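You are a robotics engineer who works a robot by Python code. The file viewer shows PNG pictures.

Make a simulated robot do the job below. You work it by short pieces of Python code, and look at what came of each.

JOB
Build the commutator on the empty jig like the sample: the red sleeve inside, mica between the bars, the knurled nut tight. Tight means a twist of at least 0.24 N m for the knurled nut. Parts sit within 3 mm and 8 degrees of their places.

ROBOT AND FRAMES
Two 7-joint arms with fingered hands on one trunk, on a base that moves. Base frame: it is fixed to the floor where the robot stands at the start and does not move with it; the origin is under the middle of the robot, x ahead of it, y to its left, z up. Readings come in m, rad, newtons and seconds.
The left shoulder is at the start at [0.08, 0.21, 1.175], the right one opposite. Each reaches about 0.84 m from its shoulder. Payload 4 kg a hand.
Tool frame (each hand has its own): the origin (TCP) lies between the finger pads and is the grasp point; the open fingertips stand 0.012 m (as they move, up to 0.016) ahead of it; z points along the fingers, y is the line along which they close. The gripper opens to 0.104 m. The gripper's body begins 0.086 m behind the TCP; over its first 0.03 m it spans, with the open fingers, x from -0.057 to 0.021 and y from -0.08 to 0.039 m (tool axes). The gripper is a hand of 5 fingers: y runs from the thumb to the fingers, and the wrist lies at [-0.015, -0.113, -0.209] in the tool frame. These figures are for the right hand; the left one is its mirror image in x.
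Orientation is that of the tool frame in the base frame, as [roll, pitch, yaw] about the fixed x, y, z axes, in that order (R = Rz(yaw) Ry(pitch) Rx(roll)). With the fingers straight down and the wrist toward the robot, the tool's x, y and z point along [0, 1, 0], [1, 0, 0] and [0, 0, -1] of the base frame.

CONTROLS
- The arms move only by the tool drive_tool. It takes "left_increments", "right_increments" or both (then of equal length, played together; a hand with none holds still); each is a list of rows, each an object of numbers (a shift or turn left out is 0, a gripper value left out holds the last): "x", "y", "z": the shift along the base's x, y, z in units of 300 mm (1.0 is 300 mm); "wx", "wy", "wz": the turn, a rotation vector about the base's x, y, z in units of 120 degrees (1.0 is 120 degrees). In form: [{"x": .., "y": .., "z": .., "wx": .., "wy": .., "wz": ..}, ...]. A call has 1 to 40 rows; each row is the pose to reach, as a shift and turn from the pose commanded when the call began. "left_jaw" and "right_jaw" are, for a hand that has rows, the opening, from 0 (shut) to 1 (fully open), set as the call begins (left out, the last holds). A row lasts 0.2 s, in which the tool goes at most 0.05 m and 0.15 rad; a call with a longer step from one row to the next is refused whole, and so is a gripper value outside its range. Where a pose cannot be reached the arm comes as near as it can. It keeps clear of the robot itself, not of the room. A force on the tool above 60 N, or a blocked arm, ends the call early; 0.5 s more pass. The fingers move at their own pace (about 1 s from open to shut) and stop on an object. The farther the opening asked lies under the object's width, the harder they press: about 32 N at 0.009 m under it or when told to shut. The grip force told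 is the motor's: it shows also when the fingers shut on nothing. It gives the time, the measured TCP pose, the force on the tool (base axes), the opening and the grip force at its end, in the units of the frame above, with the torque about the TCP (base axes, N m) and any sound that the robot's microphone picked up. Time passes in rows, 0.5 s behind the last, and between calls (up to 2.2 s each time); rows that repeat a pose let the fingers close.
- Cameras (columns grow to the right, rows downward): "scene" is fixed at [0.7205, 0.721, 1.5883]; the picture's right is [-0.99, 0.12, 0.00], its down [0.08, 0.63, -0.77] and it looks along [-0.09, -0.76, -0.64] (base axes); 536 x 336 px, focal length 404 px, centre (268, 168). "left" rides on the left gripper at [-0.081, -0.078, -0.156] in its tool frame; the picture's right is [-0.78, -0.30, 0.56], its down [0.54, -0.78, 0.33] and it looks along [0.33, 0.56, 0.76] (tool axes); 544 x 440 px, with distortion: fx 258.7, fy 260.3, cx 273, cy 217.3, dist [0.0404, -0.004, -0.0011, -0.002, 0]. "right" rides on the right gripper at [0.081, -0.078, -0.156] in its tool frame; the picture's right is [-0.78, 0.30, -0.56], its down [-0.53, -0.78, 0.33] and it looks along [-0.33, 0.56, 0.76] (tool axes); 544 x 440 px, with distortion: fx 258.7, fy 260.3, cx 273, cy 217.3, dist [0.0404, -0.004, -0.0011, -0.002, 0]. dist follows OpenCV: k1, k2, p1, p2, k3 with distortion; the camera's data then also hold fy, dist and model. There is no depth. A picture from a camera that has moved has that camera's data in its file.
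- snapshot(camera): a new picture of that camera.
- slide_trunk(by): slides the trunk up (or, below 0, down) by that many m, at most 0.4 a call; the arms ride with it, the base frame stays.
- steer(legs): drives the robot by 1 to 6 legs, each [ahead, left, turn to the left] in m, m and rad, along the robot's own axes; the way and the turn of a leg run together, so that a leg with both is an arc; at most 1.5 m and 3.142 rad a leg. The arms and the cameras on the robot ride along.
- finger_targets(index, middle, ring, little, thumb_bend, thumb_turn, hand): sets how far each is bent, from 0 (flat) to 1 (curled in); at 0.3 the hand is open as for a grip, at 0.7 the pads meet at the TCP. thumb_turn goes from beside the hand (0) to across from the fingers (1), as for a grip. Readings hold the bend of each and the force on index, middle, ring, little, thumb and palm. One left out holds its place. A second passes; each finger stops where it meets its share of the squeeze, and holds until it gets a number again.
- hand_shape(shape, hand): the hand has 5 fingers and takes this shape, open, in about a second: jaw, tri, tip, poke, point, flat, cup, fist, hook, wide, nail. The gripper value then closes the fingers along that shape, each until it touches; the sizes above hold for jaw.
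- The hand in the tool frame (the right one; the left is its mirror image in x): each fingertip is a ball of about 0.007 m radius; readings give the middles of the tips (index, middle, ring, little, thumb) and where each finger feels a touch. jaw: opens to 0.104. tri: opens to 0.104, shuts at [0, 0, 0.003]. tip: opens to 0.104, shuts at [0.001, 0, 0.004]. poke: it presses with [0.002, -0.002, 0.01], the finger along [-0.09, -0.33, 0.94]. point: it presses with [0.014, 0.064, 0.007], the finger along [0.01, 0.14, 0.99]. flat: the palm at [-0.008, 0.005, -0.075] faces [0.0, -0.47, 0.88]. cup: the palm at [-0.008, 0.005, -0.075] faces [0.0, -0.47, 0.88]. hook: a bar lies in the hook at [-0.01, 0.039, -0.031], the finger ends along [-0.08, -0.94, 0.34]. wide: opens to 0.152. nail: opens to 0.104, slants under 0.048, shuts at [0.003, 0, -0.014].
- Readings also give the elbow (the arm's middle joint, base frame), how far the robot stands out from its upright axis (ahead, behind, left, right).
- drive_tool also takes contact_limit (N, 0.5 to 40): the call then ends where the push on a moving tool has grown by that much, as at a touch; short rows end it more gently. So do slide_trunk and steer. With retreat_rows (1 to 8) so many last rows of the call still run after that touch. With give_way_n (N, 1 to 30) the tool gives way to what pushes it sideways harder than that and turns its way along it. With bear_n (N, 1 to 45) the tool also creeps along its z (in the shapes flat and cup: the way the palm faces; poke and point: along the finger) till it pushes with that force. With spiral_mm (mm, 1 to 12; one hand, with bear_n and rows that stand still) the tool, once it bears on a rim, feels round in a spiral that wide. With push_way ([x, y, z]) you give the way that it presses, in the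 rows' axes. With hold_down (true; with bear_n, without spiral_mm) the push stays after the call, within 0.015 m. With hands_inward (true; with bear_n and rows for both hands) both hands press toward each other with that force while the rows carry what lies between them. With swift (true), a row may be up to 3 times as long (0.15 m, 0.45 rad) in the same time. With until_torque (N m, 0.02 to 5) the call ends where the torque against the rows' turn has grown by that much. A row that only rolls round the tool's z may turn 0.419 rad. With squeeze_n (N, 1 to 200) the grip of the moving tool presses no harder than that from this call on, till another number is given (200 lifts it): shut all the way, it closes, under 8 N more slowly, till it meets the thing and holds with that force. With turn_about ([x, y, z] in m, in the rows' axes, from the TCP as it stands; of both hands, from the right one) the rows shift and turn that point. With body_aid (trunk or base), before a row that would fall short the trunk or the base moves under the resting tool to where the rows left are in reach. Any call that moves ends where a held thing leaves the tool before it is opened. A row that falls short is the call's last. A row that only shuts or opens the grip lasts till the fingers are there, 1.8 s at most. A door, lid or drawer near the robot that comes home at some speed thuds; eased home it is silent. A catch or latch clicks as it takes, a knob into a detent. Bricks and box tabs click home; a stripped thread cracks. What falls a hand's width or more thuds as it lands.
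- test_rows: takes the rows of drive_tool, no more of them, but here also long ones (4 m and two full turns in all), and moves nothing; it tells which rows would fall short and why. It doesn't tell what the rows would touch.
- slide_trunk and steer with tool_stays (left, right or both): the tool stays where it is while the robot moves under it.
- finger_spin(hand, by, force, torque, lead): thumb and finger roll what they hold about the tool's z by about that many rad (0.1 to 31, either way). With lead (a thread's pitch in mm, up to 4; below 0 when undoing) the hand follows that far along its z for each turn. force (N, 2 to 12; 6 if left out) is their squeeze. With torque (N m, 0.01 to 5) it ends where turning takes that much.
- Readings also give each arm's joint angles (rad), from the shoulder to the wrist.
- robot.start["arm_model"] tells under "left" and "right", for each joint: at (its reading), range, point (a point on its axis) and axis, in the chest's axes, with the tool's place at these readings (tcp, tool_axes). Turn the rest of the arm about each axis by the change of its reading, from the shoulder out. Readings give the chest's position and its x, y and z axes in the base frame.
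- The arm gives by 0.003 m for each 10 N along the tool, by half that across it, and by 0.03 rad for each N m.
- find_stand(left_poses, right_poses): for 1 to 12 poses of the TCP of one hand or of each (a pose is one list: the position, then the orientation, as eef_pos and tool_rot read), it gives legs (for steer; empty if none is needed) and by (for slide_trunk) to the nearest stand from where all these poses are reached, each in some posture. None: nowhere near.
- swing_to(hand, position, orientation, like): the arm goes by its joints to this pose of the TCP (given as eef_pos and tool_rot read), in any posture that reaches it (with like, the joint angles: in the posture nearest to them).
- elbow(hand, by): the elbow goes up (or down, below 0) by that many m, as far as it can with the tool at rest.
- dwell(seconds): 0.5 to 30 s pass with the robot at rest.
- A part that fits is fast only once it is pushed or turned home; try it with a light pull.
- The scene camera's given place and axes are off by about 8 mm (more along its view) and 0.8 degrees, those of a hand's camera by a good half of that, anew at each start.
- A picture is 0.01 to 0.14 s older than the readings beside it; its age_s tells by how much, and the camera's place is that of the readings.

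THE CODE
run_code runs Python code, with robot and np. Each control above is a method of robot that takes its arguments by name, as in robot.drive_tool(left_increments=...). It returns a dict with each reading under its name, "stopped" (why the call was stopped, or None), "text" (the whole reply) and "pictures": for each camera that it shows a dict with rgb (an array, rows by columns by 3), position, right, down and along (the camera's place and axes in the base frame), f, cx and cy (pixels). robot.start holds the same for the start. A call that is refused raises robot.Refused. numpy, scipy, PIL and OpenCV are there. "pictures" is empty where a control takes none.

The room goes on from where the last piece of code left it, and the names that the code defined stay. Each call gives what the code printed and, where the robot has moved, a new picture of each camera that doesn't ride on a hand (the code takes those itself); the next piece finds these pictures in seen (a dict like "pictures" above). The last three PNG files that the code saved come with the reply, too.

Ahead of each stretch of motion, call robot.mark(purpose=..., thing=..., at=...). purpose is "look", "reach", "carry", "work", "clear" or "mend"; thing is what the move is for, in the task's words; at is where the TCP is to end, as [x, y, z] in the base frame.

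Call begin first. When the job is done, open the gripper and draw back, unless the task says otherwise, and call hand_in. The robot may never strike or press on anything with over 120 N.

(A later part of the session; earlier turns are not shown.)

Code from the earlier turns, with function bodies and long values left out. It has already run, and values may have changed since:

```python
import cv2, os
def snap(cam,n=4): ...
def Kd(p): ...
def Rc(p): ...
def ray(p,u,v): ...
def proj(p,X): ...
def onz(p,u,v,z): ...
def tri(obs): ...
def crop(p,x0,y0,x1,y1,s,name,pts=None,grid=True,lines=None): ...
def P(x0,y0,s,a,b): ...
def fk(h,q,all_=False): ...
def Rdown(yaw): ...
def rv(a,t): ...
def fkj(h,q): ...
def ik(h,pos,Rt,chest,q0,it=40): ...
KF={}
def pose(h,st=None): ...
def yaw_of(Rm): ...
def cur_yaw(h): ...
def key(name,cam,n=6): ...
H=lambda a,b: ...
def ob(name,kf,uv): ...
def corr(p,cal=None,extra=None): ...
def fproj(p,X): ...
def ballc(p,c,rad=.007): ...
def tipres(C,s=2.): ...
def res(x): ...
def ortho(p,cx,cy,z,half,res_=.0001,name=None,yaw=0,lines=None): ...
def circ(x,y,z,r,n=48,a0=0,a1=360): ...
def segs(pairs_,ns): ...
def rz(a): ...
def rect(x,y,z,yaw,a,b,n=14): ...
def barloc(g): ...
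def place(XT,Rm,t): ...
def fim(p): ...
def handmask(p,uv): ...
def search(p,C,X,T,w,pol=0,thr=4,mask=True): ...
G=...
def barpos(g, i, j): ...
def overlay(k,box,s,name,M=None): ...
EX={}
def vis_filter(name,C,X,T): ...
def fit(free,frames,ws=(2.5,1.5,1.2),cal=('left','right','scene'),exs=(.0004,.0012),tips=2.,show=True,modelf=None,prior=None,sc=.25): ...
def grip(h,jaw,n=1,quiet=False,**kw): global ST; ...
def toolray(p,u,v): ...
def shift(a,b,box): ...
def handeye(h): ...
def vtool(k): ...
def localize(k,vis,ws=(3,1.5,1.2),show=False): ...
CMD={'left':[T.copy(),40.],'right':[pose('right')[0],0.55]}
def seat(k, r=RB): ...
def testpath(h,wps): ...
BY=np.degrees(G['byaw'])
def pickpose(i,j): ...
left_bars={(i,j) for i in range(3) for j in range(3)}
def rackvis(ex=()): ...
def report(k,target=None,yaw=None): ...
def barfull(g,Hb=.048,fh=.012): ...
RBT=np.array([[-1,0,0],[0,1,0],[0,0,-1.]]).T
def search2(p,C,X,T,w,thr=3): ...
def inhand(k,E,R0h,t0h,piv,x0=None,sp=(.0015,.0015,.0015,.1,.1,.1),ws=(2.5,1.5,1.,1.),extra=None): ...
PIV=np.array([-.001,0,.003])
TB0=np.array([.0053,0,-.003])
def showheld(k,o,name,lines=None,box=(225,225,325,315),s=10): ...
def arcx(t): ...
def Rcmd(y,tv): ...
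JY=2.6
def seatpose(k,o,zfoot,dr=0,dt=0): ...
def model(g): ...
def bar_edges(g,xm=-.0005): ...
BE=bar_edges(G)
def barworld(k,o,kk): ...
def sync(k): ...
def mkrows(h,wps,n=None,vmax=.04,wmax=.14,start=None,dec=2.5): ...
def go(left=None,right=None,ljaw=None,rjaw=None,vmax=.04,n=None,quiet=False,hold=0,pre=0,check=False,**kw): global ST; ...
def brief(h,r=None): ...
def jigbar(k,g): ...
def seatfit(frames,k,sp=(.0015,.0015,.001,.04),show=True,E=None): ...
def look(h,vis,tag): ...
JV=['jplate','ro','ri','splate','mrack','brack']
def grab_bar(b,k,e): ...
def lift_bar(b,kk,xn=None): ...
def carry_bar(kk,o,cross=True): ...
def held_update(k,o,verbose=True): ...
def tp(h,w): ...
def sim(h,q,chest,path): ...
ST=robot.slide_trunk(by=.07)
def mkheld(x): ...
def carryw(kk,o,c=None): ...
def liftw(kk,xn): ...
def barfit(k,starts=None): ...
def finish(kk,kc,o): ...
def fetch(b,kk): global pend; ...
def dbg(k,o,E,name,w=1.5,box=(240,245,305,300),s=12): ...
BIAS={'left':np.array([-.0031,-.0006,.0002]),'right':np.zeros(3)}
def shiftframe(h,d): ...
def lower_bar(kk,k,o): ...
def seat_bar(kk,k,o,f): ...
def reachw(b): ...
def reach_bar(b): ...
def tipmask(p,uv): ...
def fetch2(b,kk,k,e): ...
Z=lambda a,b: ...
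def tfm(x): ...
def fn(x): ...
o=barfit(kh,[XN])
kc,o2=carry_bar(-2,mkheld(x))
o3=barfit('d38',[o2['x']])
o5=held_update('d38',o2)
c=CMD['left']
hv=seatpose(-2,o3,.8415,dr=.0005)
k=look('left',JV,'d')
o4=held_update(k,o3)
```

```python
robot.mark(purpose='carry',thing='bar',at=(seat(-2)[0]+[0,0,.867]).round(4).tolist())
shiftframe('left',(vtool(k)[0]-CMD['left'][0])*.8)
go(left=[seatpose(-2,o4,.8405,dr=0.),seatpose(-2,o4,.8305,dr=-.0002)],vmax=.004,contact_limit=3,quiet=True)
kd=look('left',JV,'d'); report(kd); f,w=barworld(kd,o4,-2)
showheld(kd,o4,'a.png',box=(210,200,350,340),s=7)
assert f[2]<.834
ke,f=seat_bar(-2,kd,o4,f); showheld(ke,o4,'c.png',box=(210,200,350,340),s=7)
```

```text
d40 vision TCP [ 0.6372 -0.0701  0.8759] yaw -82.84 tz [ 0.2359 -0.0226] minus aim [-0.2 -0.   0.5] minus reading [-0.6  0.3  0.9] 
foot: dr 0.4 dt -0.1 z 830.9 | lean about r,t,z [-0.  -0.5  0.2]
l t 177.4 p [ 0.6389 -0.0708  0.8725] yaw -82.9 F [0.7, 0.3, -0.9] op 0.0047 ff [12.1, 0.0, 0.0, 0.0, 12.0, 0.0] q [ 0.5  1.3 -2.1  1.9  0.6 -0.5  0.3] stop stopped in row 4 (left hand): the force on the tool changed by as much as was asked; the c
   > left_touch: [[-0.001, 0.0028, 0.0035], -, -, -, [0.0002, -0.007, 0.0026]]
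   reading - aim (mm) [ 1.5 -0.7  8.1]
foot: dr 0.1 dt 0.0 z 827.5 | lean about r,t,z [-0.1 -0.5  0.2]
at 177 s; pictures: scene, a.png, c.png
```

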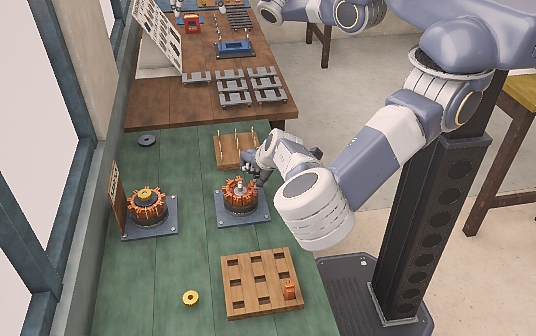

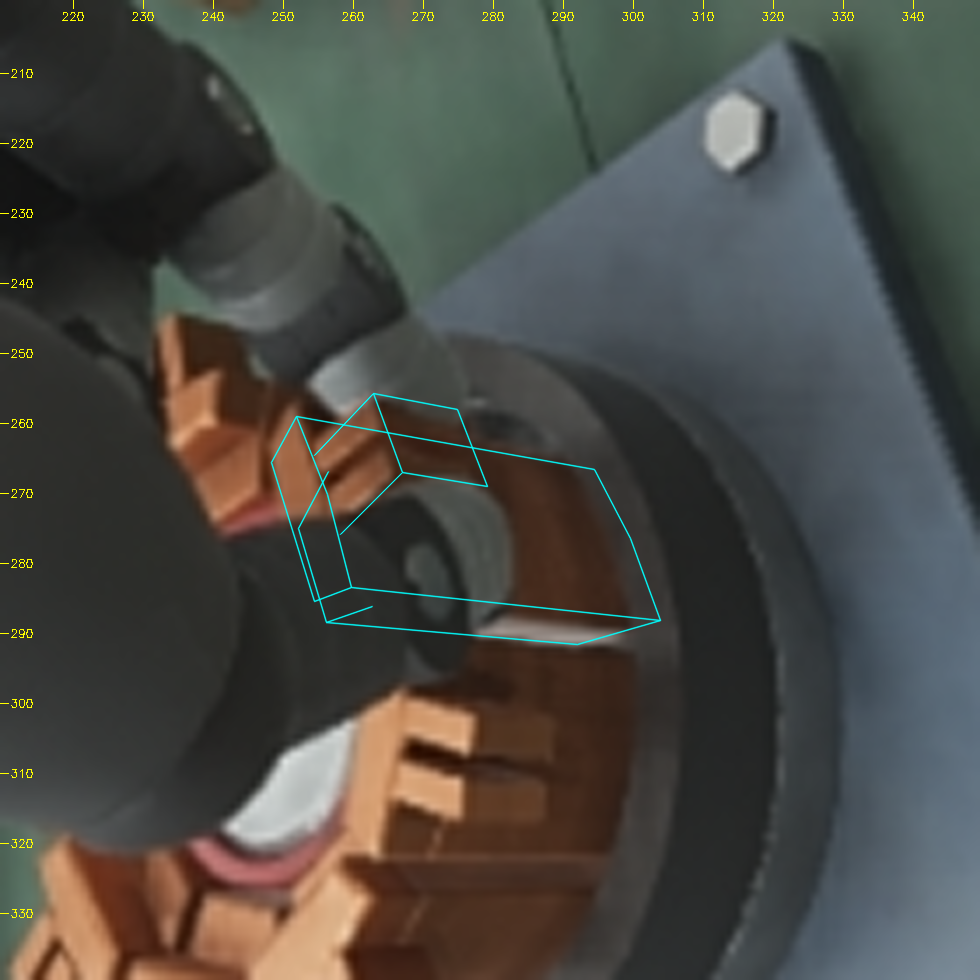

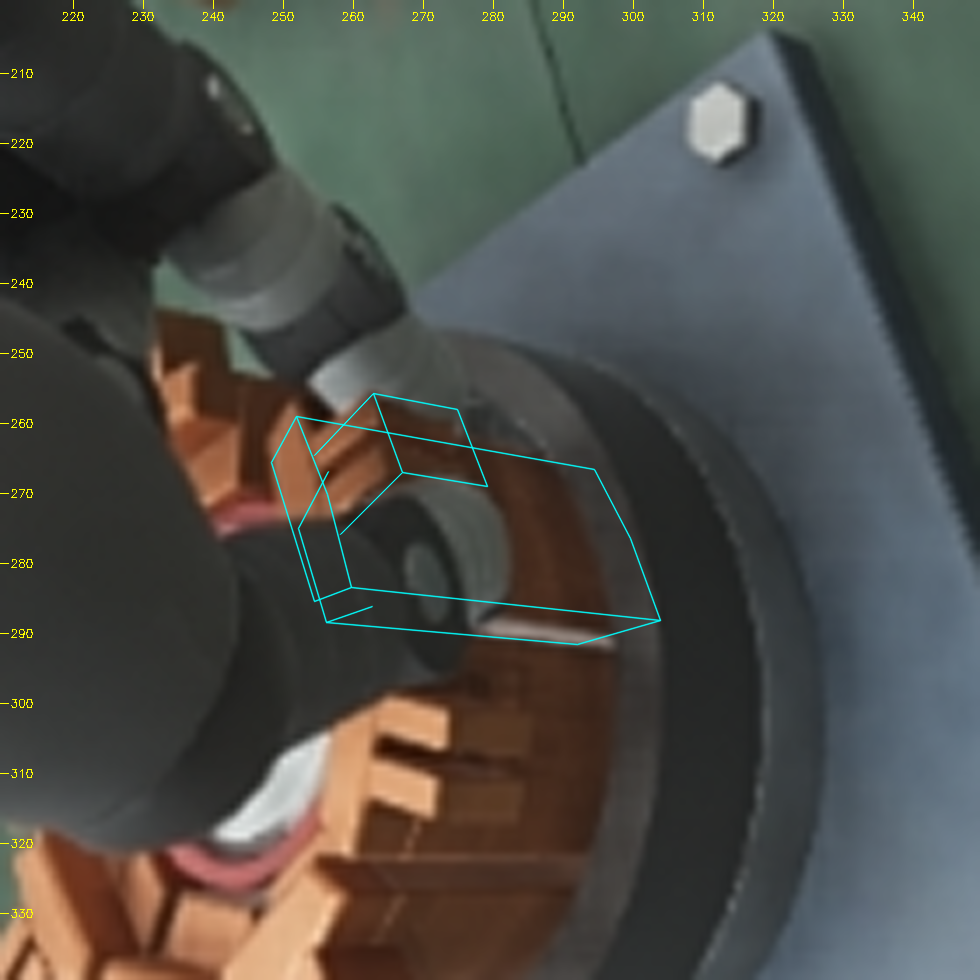

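```python
def bar_edges_up(g):
    A=lambda *v:np.array(v,float); tn=np.tan(np.radians(20)); xb,wb,xi=g['xb'],g['wb'],g['xi']; wn=wb-(xb-xi)*tn
    m=BE[2]<8; e=segs([(A(xb,wb,-.026),A(xb,wb,-.036)),(A(xb,-wb,-.038),A(xb,-wb,-.026))],[6,8])
    return np.vstack([BE[0][m],e[0]]),np.vstack([BE[1][m],e[1]]),np.r_[BE[2][m],[8]*6,[9]*8]
BEU=bar_edges_up(G)
for st in (o2['x'],o4['x'],(o2['x']+o4['x'])/2,o['x']):
    oo=inhand(ke,BEU,RBT,TB0,PIV,st,extra=lambda Rh,th:np.r_[(th-o2['t'])/.001,cv2.Rodrigues(Rh@o2['R'].T)[0][:,0]/np.radians([2,3,6])],ws=(1.5,1,1))
    print('%.2f'%oo['score'],np.round(oo['x'][:3]*1000,1),np.round(np.degrees(oo['x'][3:]),1)); barworld(ke,oo,-2)
p=dict(KF[ke]); dbg(ke,oo,BEU,'a.png',s=15); print(KF[ke]['tips'][[0,4]]*1000,KF[kd]['tips'][[0,4]]*1000,ST['left_touch'])
```

```text
0.78 [ 0.6 -0.9 -0.3] [  4.1 -11.2   2.2]
foot: dr -2.6 dt 1.7 z 828.2 | lean about r,t,z [-1.2  2.3 -7.1]
0.77 [ 0.5 -0.9 -0.3] [  4.2 -11.2   2.2]
foot: dr -2.5 dt 1.6 z 828.2 | lean about r,t,z [-1.3  2.2 -7. ]
0.77 [ 0.6 -0.9 -0.3] [  4.1 -11.1   2.1]
foot: dr -2.6 dt 1.7 z 828.2 | lean about r,t,z [-1.2  2.3 -7. ]
0.76 [ 0.6 -0.9 -0.3] [  4.1 -11.2   2.1]
foot: dr -2.5 dt 1.7 z 828.2 | lean about r,t,z [-1.2  2.3 -6.9]
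[[ -0.4   6.3   4.7]
 [ -0.4 -11.6   1.9]] [[ -0.4   6.3   4.7]
 [ -0.4 -11.6   1.9]] [[-0.001, 0.0028, 0.0035], None, None, None, [0.0002, -0.007, 0.0026]]
at 177 s; pictures: a.png
```

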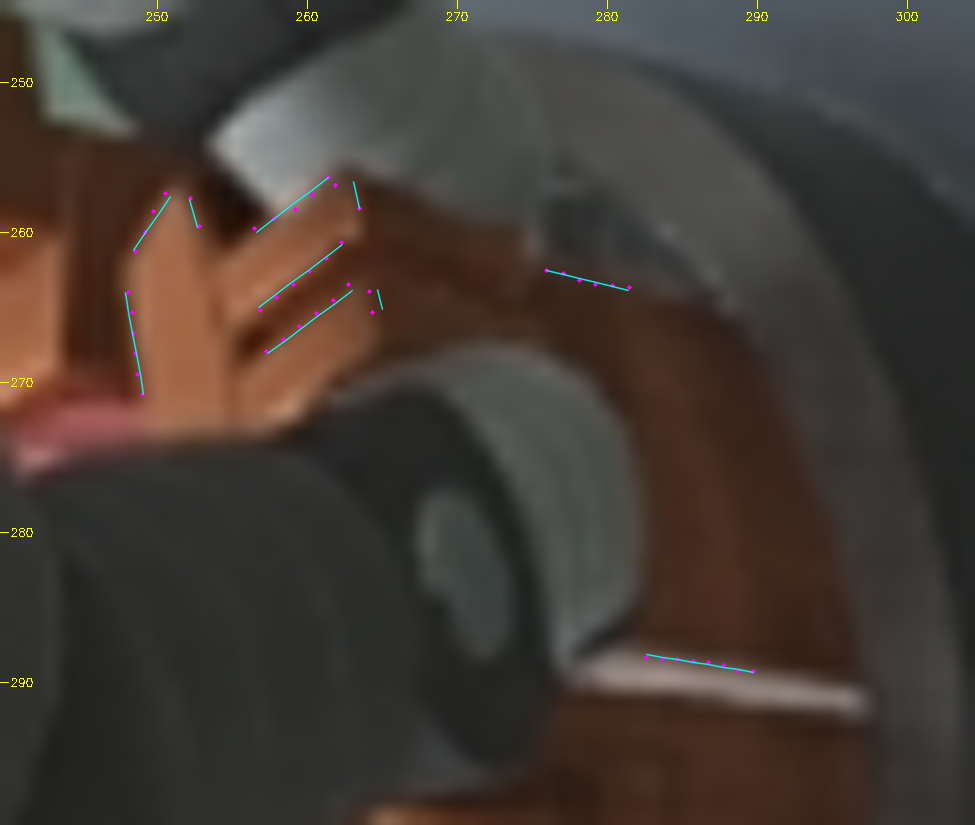

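```python
robot.mark(purpose='mend',thing='bar',at=(seat(-2)[0]+[0,0,.867]).round(4).tolist())
o6=mkheld(np.r_[.0004,-.0009,-.0002,np.radians([3.8,-12.,1.8])]); barworld(ke,o6,-2)
c=CMD['left']; CMD['left'][0]=vtool(ke)[0].copy()
go(left=[(c[0]+[0,0,.002],c[1],c[2]),seatpose(-2,o6,.830,dr=0.)],vmax=.003,quiet=True)
kd=look('left',JV,'d'); report(kd); f,w=barworld(kd,o6,-2)
oo=inhand(kd,BEU,RBT,TB0,PIV,o6['x'],extra=lambda Rh,th:np.r_[(th-o6['t'])/.001,cv2.Rodrigues(Rh@o6['R'].T)[0][:,0]/np.radians([1.5,2,6])],ws=(1.5,1,1))
print('%.2f'%oo['score'],np.round(oo['x'][:3]*1000,1),np.round(np.degrees(oo['x'][3:]),1)); barworld(kd,oo,-2); dbg(kd,oo,BEU,'a.png',s=15)
```

```text
foot: dr -1.8 dt 1.8 z 827.9 | lean about r,t,z [-0.9  1.4 -6.7]
d42 vision TCP [ 0.6376 -0.0699  0.8757] yaw -75.97 tz [ 0.2144 -0.02  ] minus aim [ 0.9 -0.3  0.8] minus reading [0.4 0.8 0.4] 
foot: dr -0.7 dt 0.7 z 830.7 | lean about r,t,z [ 0.2 -0.2  0. ]
0.73 [ 0.8 -0.9  0. ] [  4.2 -11.4   2.7]
foot: dr -1.6 dt 0.5 z 830.7 | lean about r,t,z [-0.3  0.4 -0.8]
at 178 s; pictures: scene, a.png
```

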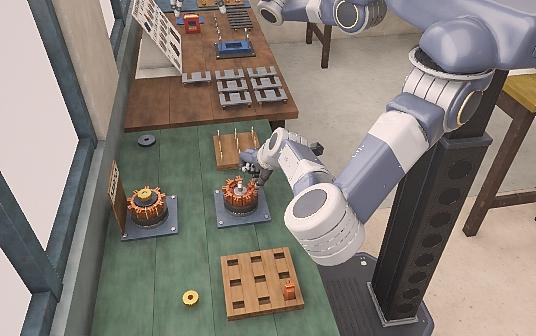

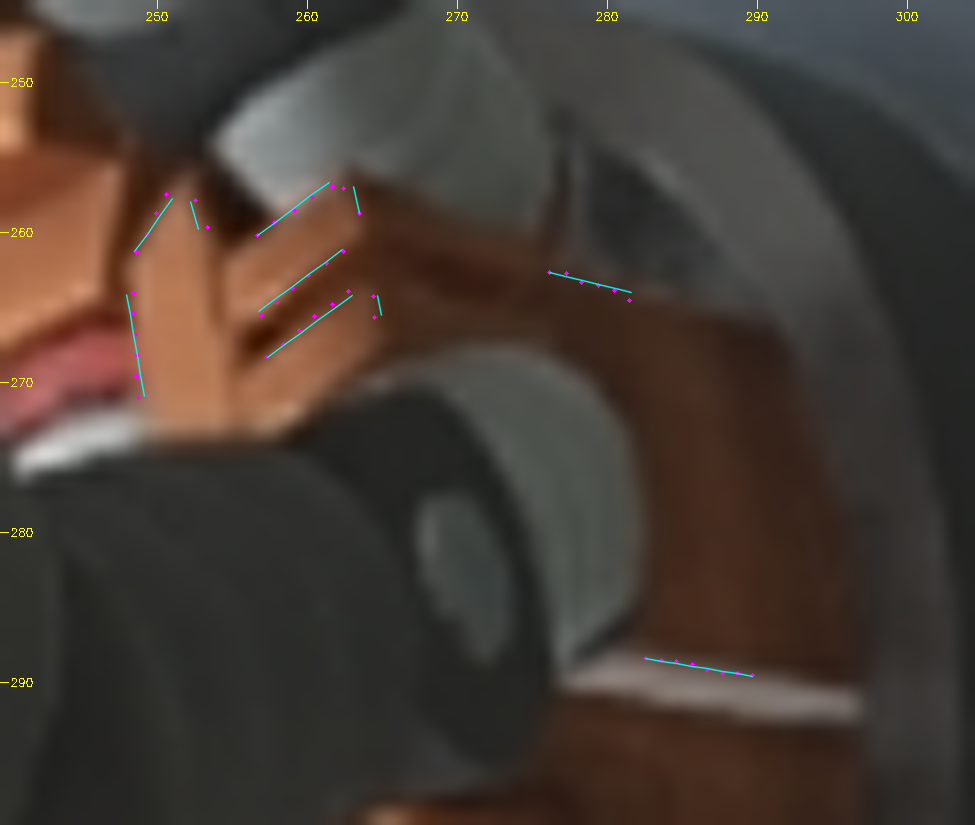

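```python
robot.mark(purpose='carry',thing='bar',at=(seat(-2)[0]+[0,0,.867]).round(4).tolist())
o7=mkheld((o6['x']+oo['x'])/2); f,w=barworld(kd,o7,-2)
ke,f=seat_bar(-2,kd,o7,f); showheld(ke,o7,'c.png',box=(210,200,350,340),s=7)
```

```text
foot: dr -1.1 dt 0.6 z 830.7 | lean about r,t,z [-0.   0.1 -0.4]
l t 179.6 p [ 0.6357 -0.0697  0.872 ] yaw -76.0 F [0.3, -0.4, 0.4] op 0.0047 ff [12.3, 0.0, 0.1, 0.1, 12.0, 0.0] q [ 0.6  1.2 -2.1  1.9  0.5 -0.6  0.4] stop stopped in row 4 (left hand): the force on the tool changed by as much as was asked; the c
   > left_touch: [[-0.0017, 0.0033, 0.0033], -, -, -, [-0.0009, -0.0069, 0.0029]]
   reading - aim (mm) [ 0.5 -0.4  7.8]
foot: dr 0.5 dt -0.3 z 827.6 | lean about r,t,z [-0.   0.  -0.4]
at 180 s; pictures: scene, c.png
```

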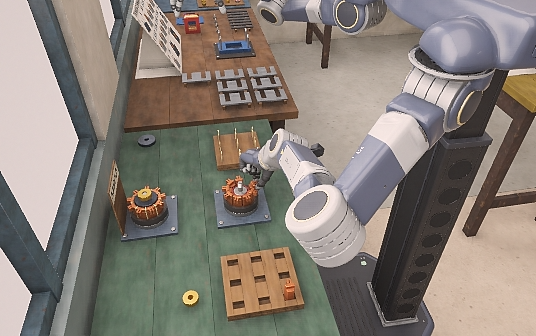

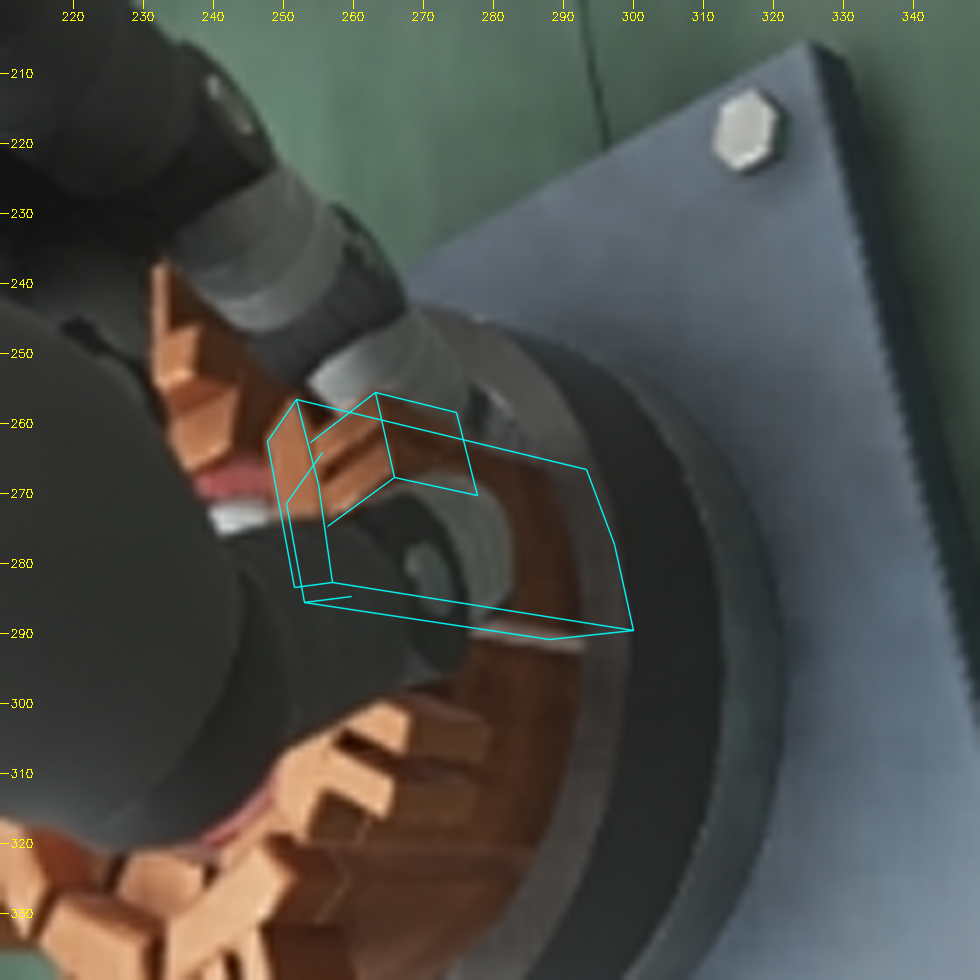

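```python
kk8=ke; key(ke+'x','left',12); KF[ke]['rgb']=KF.pop(ke+'x')['rgb']; KF[ke].pop('_f',None)
p=dict(KF[ke]); p['rgb']=(255*np.clip((p['rgb'].astype(float)-15)/150,0,1)**.7).astype(np.uint8)
C=corr(KF[ke],extra=EX[ke]); M=model(G); ls=[]
for kk in (7,6):
    X=M['rib%d'%kk][0]; a=np.radians(JY-70+40*kk); ls.append(fproj(C,np.array([[G['jx']+r*np.cos(a),G['jy']+r*np.sin(a),.8265] for r in (.023,.038)])))
Rh,th=seatfit([ke,kd,kc],-3); A=lambda *v:np.array(v,float)
ls.append(fproj(C,np.array([A(G['xb'],G['wb'],0),A(G['xb'],G['wb'],-.035)])@Rh.T+th))
T,Rt=vtool(ke)
for sg in (1,-1): ls.append(fproj(C,(np.array([A(G['xb'],sg*G['wb'],-.02),A(G['xb'],sg*G['wb'],-.04)])@o7['R'].T+o7['t'])@Rt.T+T))
crop(p,240,240,310,310,14,'a.png',lines=ls); crop(p,240,240,310,310,14,'b.png')
Sx=snap('scene',8); crop(Sx,218,165,275,220,16,'c.png')
oo=inhand(ke,BEU,RBT,TB0,PIV,o7['x'],extra=lambda Rh,th:np.r_[(th-o6['t'])/.001,cv2.Rodrigues(Rh@o6['R'].T)[0][:,0]/np.radians([3,3,6])],ws=(1.5,1,1))
print('%.2f'%oo['score'],np.round(oo['x'][:3]*1000,1),np.round(np.degrees(oo['x'][3:]),1)); barworld(ke,oo,-2)
```

```text
seat -3 top: dr -0.9 dt 0.3 dz 0.3 turn 0.6 n 69
0.81 [ 0.7 -0.8  0.1] [ 4.1 -9.4  2.4]
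foot: dr -1.3 dt -0.2 z 828.1 | lean about r,t,z [-0.1  2.3 -0.5]
at 180 s; pictures: a.png, b.png, c.png
```

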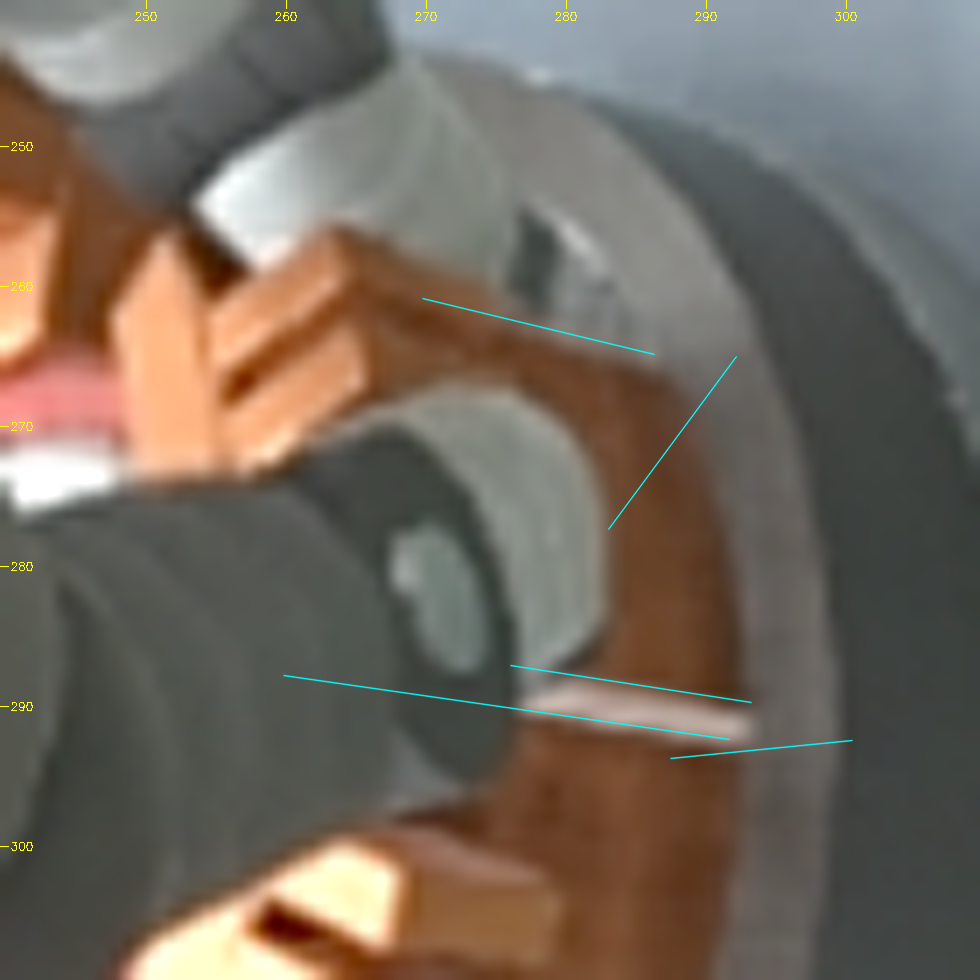

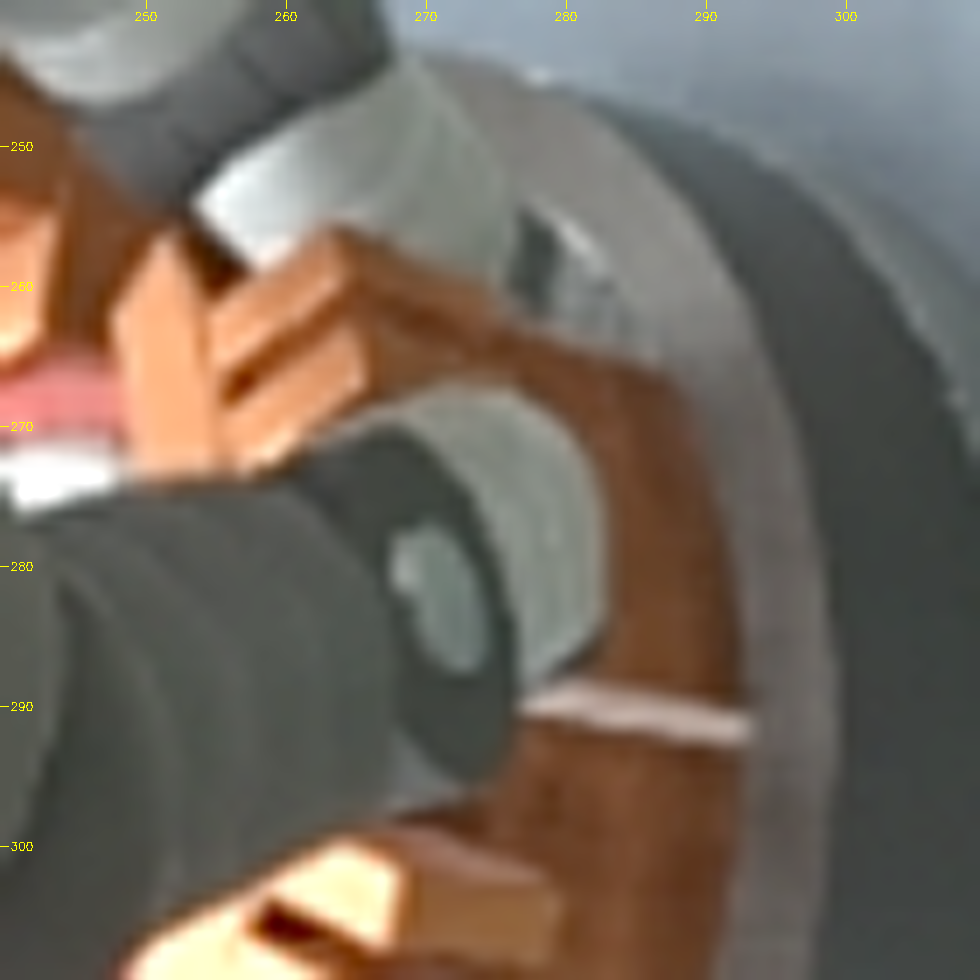

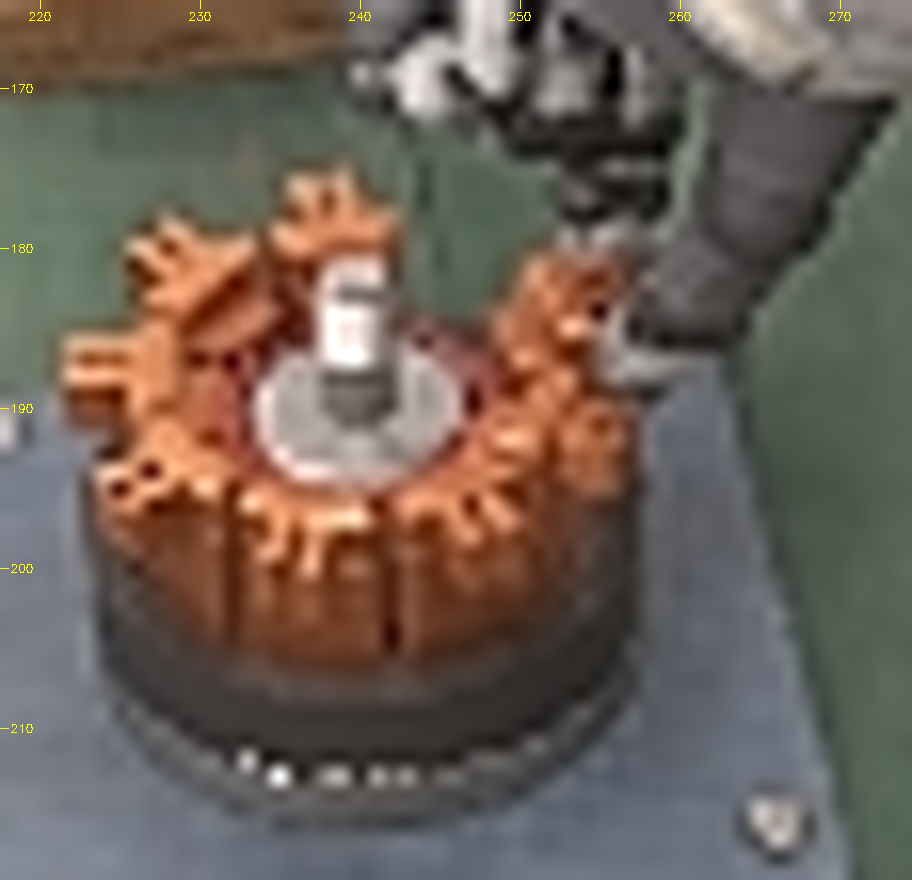

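```python
robot.mark(purpose='mend',thing='bar',at=(seat(-2)[0]+[0,0,.867]).round(4).tolist())
c=CMD['left']; a=np.radians(JY-80-90); d=rz(a)@[.0005,.0009,0]; ez=vtool(ke)[0][2]-c[0][2]
go(left=[(c[0]+d*.3+[0,0,.002],c[1],c[2]),(c[0]+d+[0,0,.0018],c[1],c[2]),(c[0]+d+[0,0,-.008],c[1],c[2])],vmax=.002,contact_limit=2.5)
ke=look('left',JV,'e'); report(ke)
oo=inhand(ke,BEU,RBT,TB0,PIV,oo['x'],extra=lambda Rh,th:np.r_[(th-o6['t'])/.001,cv2.Rodrigues(Rh@o6['R'].T)[0][:,0]/np.radians([3,3,6])],ws=(1.5,1,1))
print('%.2f'%oo['score'],np.round(oo['x'][:3]*1000,1),np.round(np.degrees(oo['x'][3:]),1)); f,w=barworld(ke,oo,-2)
if ST['stopped']: CMD['left'][0][2]=vtool(ke)[0][2]-ez
showheld(ke,oo,'c.png',box=(210,200,350,340),s=7)
```

```text
l t 182.1 p [ 0.6368 -0.0716  0.8675] yaw -76.0 F [0.2, -0.1, -0.6] op 0.0047 ff [12.0, 0.0, 0.1, 0.0, 12.1, 0.0] q [ 0.6  1.2 -2.1  1.9  0.5 -0.6  0.4] stop stopped in row 9 (left hand): the force on the tool changed by as much as was asked; the c
   > left_touch: [[-0.0012, 0.0027, 0.0037], -, -, -, [-0.0008, -0.0076, 0.0032]]
   reading - aim (mm) [ 1.8 -1.3  3.7]
e44 vision TCP [ 0.6358 -0.0708  0.867 ] yaw -76.02 tz [ 0.2132 -0.0215] minus aim [ 0.8 -0.4  3.2] minus reading [-1.   0.8 -0.5] 
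0.74 [ 0.7 -1.   0.1] [ 3.5 -9.3  2.7]
foot: dr -1.0 dt 1.5 z 822.4 | lean about r,t,z [ 0.4  2.4 -0.9]
at 182 s; pictures: scene, c.png
```

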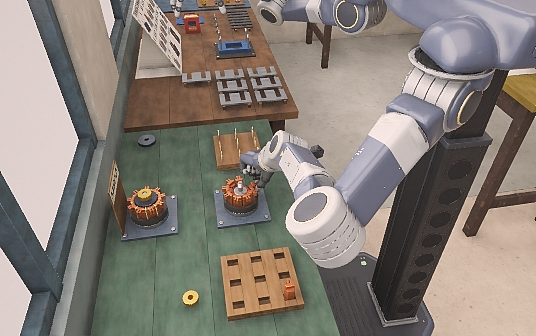

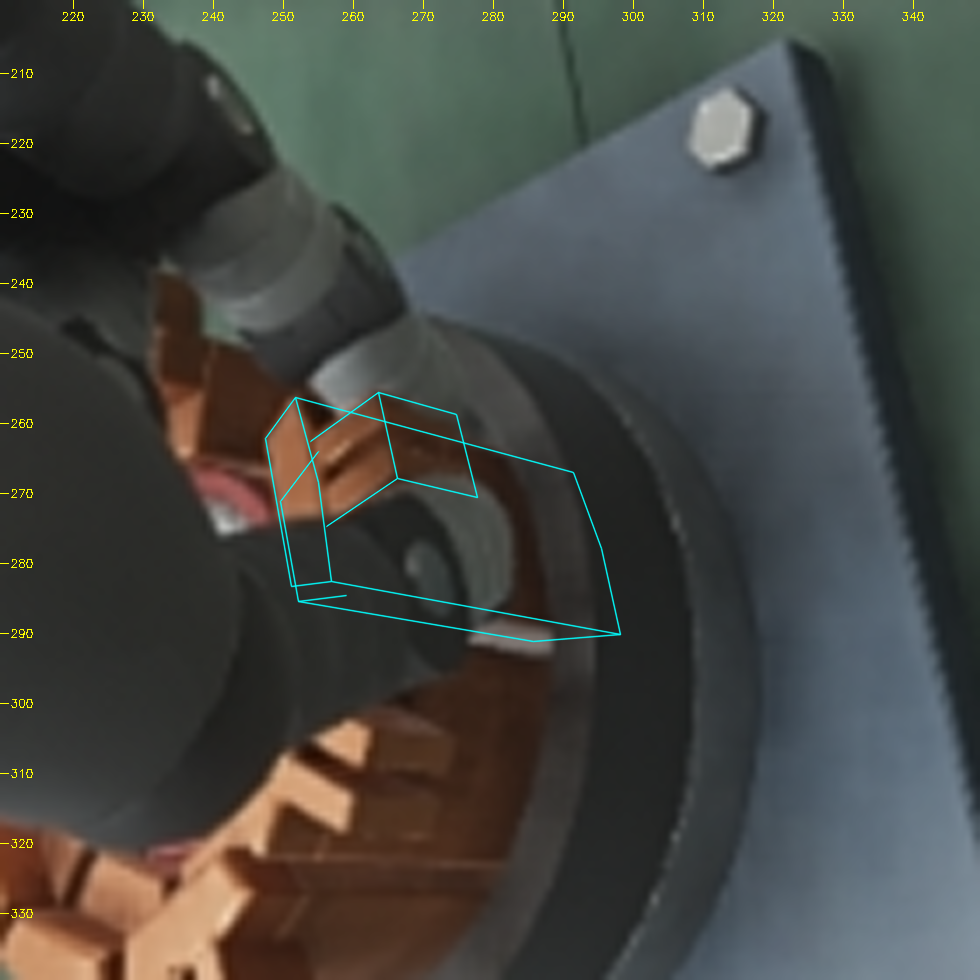

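```python
BIAS['left']=np.zeros(3); XC=.0047
def grab_bar(b,k,e):
    if np.abs(e).max()>.004: raise RuntimeError('far off')
    if abs(e[0])>.0012 or abs(e[1])>.0007 or abs(e[2])>.0015:
        go(left=[(CMD['left'][0]-e*.8,BY)],ljaw=0,hold=7,squeeze_n=16)
    else: grip('left',0,squeeze_n=16)
    if not(.003<ST['left_opening']<.011 and ST['left_finger forces'][0]>4): raise RuntimeError('no hold')
    left_bars.discard(b)
kc,o2=fetch((0,2),-1)
for kk in (-2,-3): seatfit([kc],kk)
```

```text
p45 vision TCP [0.6027 0.2299 0.8543] yaw 2.58 tz [ 0.0048 -0.01  ] minus aim [ 0.5 -0.2  0.7] minus reading [-0.4  0.9  0.7] minus target [ 0.5 -0.2  0.7]
bar edge hits 23
l t 189.6 p [0.6031 0.229  0.8535] yaw 2.6 F [0.02, -0.21, 0.17] op 0.0076 ff [6.9, 0.0, 0.0, 0.1, 7.0, 0.0] q [ 1.7  1.2 -2.4  2.2  0.1 -0.8  1.2] stop 
   > left_touch: [[-0.0009, 0.0048, 0.0037], -, -, -, [0.001, -0.0044, 0.003]]
l t 191.3 p [0.6163 0.193  0.9234] yaw -8.1 F [0.0, 0.7, -0.4] op 0.0073 ff [14.8, 0.1, 0.0, 0.0, 14.6, 0.0] q [ 1.5  1.3 -2.2  2.4  0.2 -1.1  1.1] stop 
   > left_touch: [[-0.0012, 0.0058, 0.003], -, -, -, [0.0003, -0.0043, 0.0033]]
   reading - aim (mm) [-1.2 -2.  -1.6]
score 0.75 shift mm [-0.17  0.95 -1.2 ] turn deg [ 3.1 -8.5  1.5] foot [ 6.8 -1.1 45.4]
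foot [ 6.8158 -1.1139 45.3893]
l t 194.8 p [ 0.6489 -0.0992  0.8898] yaw -37.0 F [0.4, -0.4, -0.7] op 0.0067 ff [14.0, 0.0, 0.1, 0.0, 14.1, 0.1] q [ 0.3  1.  -1.8  1.9  0.2 -1.3  1.1] stop 
   > left_touch: [[-0.0014, 0.0063, 0.0033], -, -, -, [-0.0007, -0.0038, 0.0029]]
c47 vision TCP [ 0.6487 -0.0986  0.8907] yaw -37.03 tz [0.1435 0.092 ] minus aim [-0.4 -0.4 -0.2] minus reading [-0.2  0.6  0.9] 
score 0.69 turn [  3.2 -10.1   0.6] foot [ 5.6 -1.6 45.5] tips [-1.1  9.7  4.   0.4 -9.3  2. ]
foot: dr 7.2 dt -0.2 z 846.6 | lean about r,t,z [ 0.2 -0.9  0.1]
seat -2 top: dr 0.4 dt -0.4 dz -0.1 turn 0.5 n 27
seat -3 top: dr -0.9 dt 0.1 dz -0.0 turn 0.8 n 24
at 195 s; pictures: scene, a.png, b.png, c.png
```

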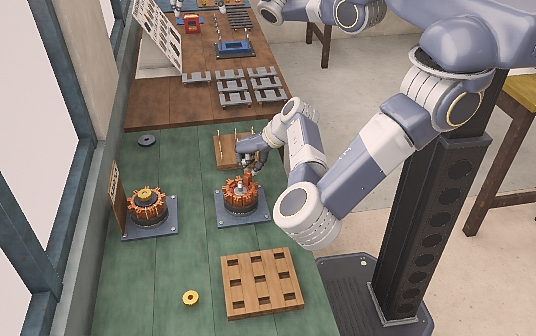

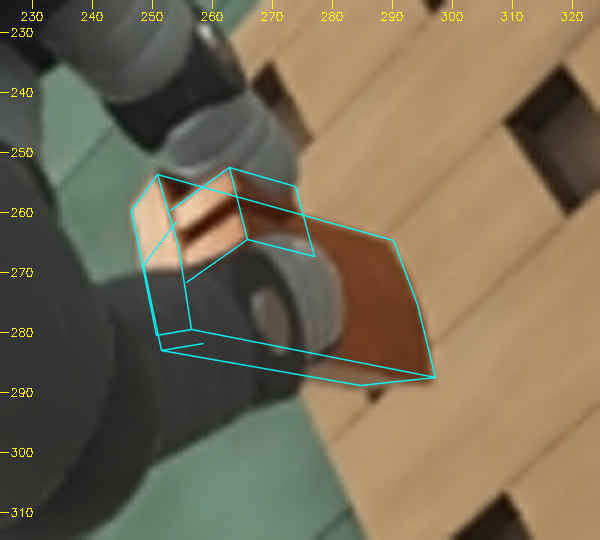

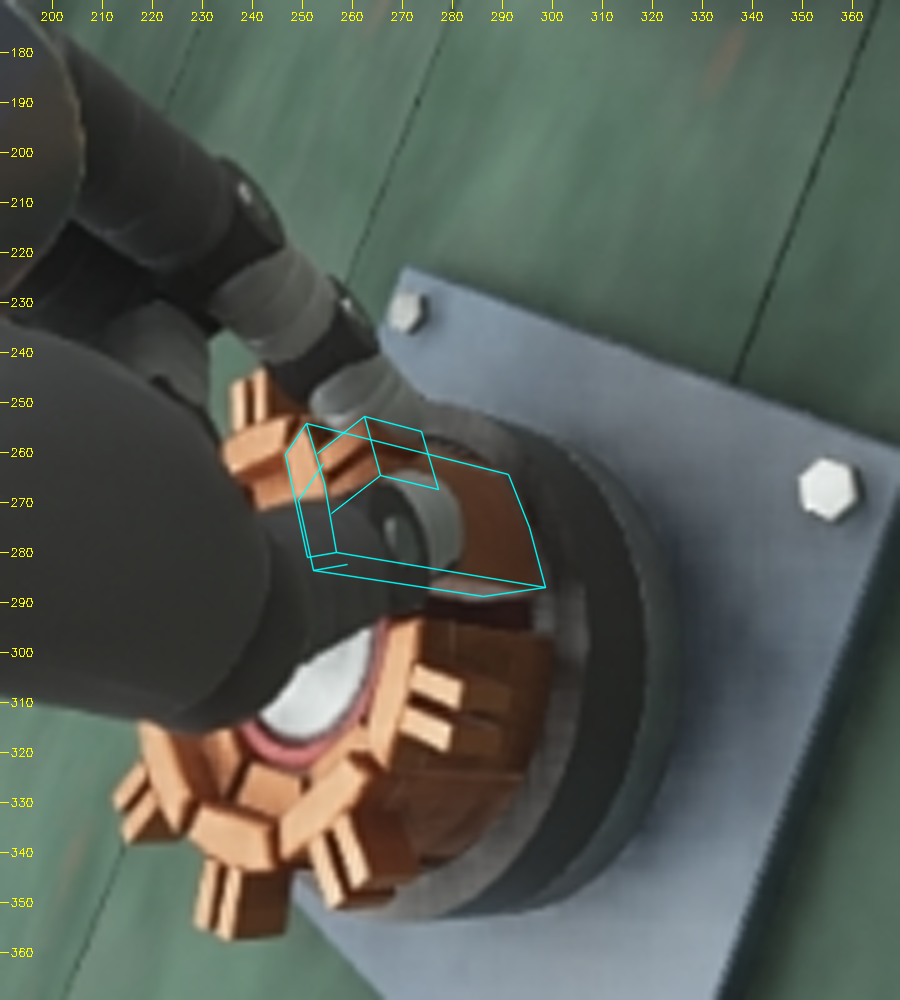

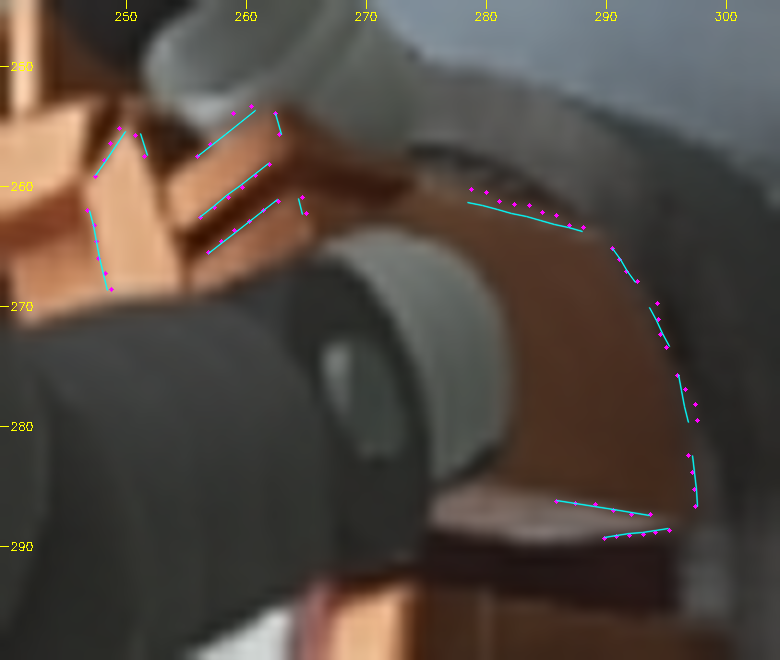

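```python
kd,f=lower_bar(-1,kc,o2)
oo=inhand(kd,BEU,RBT,TB0,PIV,o2['x'],extra=lambda Rh,th:np.r_[(th-o2['t'])/.001,cv2.Rodrigues(Rh@o2['R'].T)[0][:,0]/np.radians([1.5,2,6])],ws=(1.5,1,1))
print('%.2f'%oo['score'],np.round(oo['x'][:3]*1000,1),np.round(np.degrees(oo['x'][3:]),1)); f2,w2=barworld(kd,oo,-1); dbg(kd,oo,BEU,'a.png',s=12)
assert f[2]<.834 and abs(w2[2])<3.5
ke,f=seat_bar(-1,kd,o2,f); showheld(ke,o2,'c.png',box=(210,200,350,340),s=7)
```

```text
d48 vision TCP [ 0.653  -0.0944  0.8739] yaw -37.03 tz [0.1492 0.1019] minus aim [ 0.3 -0.5 -0.5] minus reading [ 0.1  0.6 -0.1] 
foot: dr 0.7 dt 0.6 z 830.0 | lean about r,t,z [ 0.1 -0.3  0.1]
0.64 [ 0.1  0.9 -1. ] [ 2.6 -9.7  0.5]
foot: dr 0.1 dt 1.3 z 829.9 | lean about r,t,z [0.8 0.1 0.1]
l t 197.5 p [ 0.6534 -0.0932  0.8729] yaw -37.1 F [0.3, 0.1, -0.1] op 0.0061 ff [14.3, 0.1, 0.1, 0.1, 14.3, 0.0] q [ 0.3  0.9 -1.8  1.8  0.2 -1.3  1.1] stop stopped in row 3 (left hand): the force on the tool changed by as much as was asked; the c
   > left_touch: [[-0.0006, 0.0068, 0.0026], -, -, -, [-0.001, -0.0033, 0.0032]]
   reading - aim (mm) [0.9 0.  8.5]
foot: dr 0.2 dt 0.0 z 829.6 | lean about r,t,z [ 0.1 -0.3  0. ]
at 197 s; pictures: scene, a.png, c.png
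```

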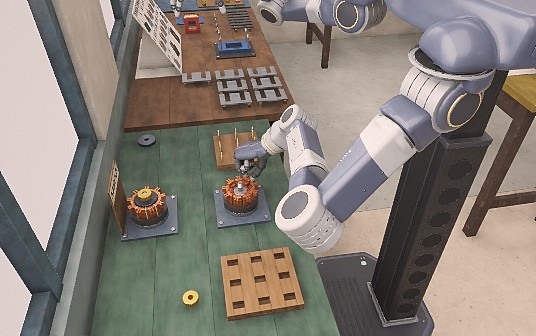

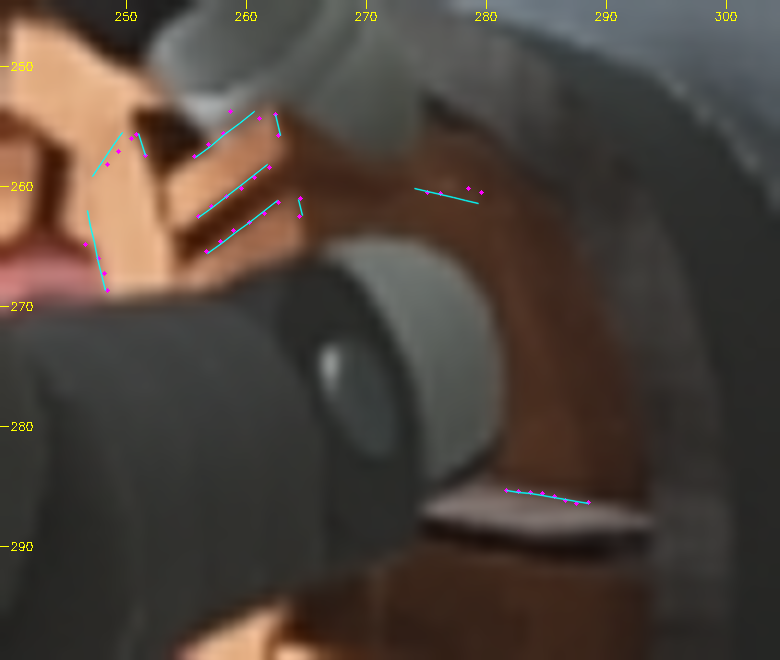

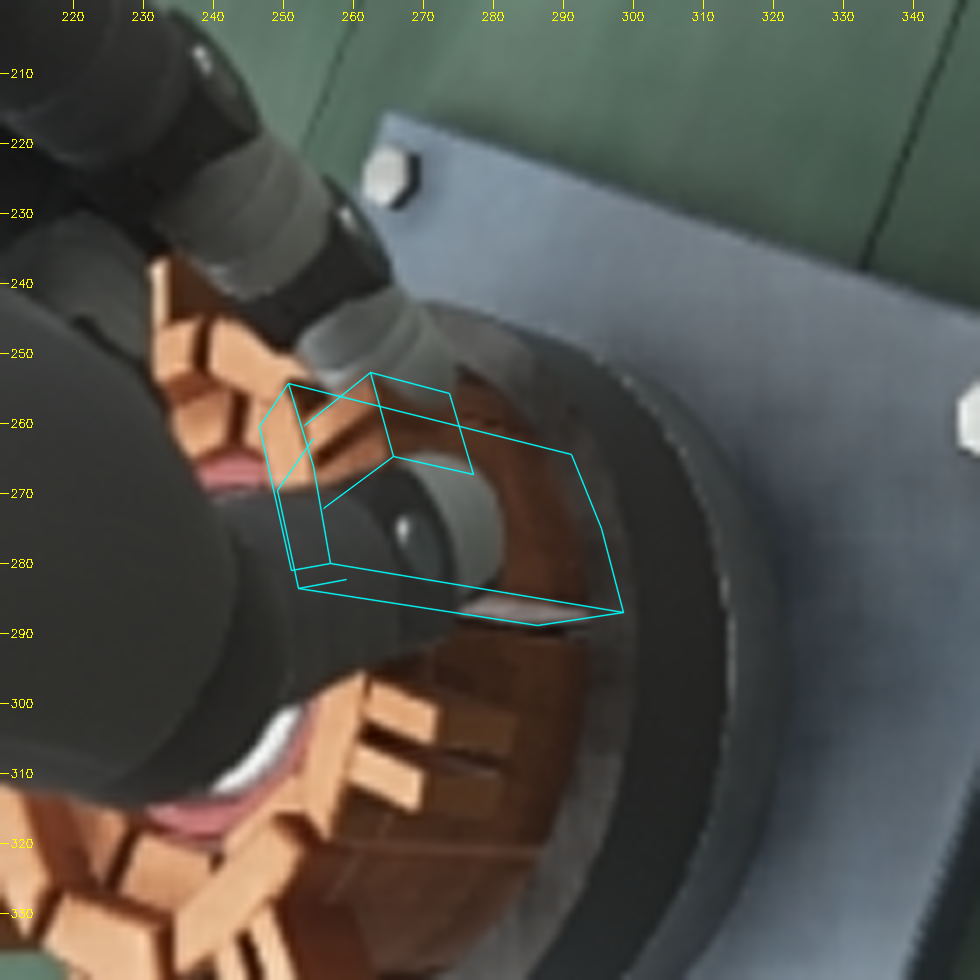

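```python
def seat_again(kk,o,dr,dt,lift=0.):
    global ke
    c=CMD['left']; a=np.radians(JY+40*kk-90); d=rz(a)@[dr,dt,0]; ez=vtool(ke)[0][2]-c[0][2]; f,_=barworld(ke,o,kk)
    w=[(c[0]+d*.5+[0,0,lift],c[1],c[2])] if lift else []
    go(left=w+[(c[0]+d+[0,0,lift-.001],c[1],c[2]),(c[0]+d+[0,0,.8195-f[2]],c[1],c[2])],vmax=.002,contact_limit=3)
    ke=look('left',JV,'e'); report(ke); f,w=barworld(ke,o,kk)
    if ST['stopped']: CMD['left'][0][2]=vtool(ke)[0][2]-ez
    showheld(ke,o,'c.png',box=(210,200,350,340),s=7)
    oo=inhand(ke,BEU,RBT,TB0,PIV,o['x'],extra=lambda Rh,th:np.r_[(th-o['t'])/.001,cv2.Rodrigues(Rh@o['R'].T)[0][:,0]/np.radians([2,3,6])],ws=(1.5,1,1))
    print('%.2f'%oo['score'],np.round(oo['x'][:3]*1000,1),np.round(np.degrees(oo['x'][3:]),1)); barworld(ke,oo,kk)
seat_again(-1,o2,0,-.0004)
```

```text
foot: dr 0.2 dt 0.0 z 829.6 | lean about r,t,z [ 0.1 -0.3  0. ]
l t 198.7 p [ 0.6518 -0.0943  0.8722] yaw -37.2 F [0.0, -0.6, 1.2] op 0.0061 ff [14.1, 0.0, 0.1, 0.0, 14.5, 0.1] q [ 0.3  0.9 -1.8  1.8  0.2 -1.3  1.1] stop stopped in row 3 (left hand): the force on the tool changed by as much as was asked; the c
   > left_touch: [[-0.0013, 0.0053, 0.0034], -, -, -, [-0.0003, -0.0039, 0.0028]]
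   reading - aim (mm) [-0.4 -1.3  8.3]
e50 vision TCP [ 0.6523 -0.0937  0.8731] yaw -37.11 tz [0.151  0.1012] minus aim [ 0.1 -0.7  9.2] minus reading [0.5 0.6 0.9] 
foot: dr 0.6 dt -0.3 z 829.2 | lean about r,t,z [ 0.2 -0.2  0. ]
0.70 [ 0.2  0.6 -1.4] [  1.6 -10.1   2.4]
foot: dr 0.3 dt 1.1 z 829.4 | lean about r,t,z [ 1.6 -0.1 -1.9]
at 199 s; pictures: scene, c.png
```

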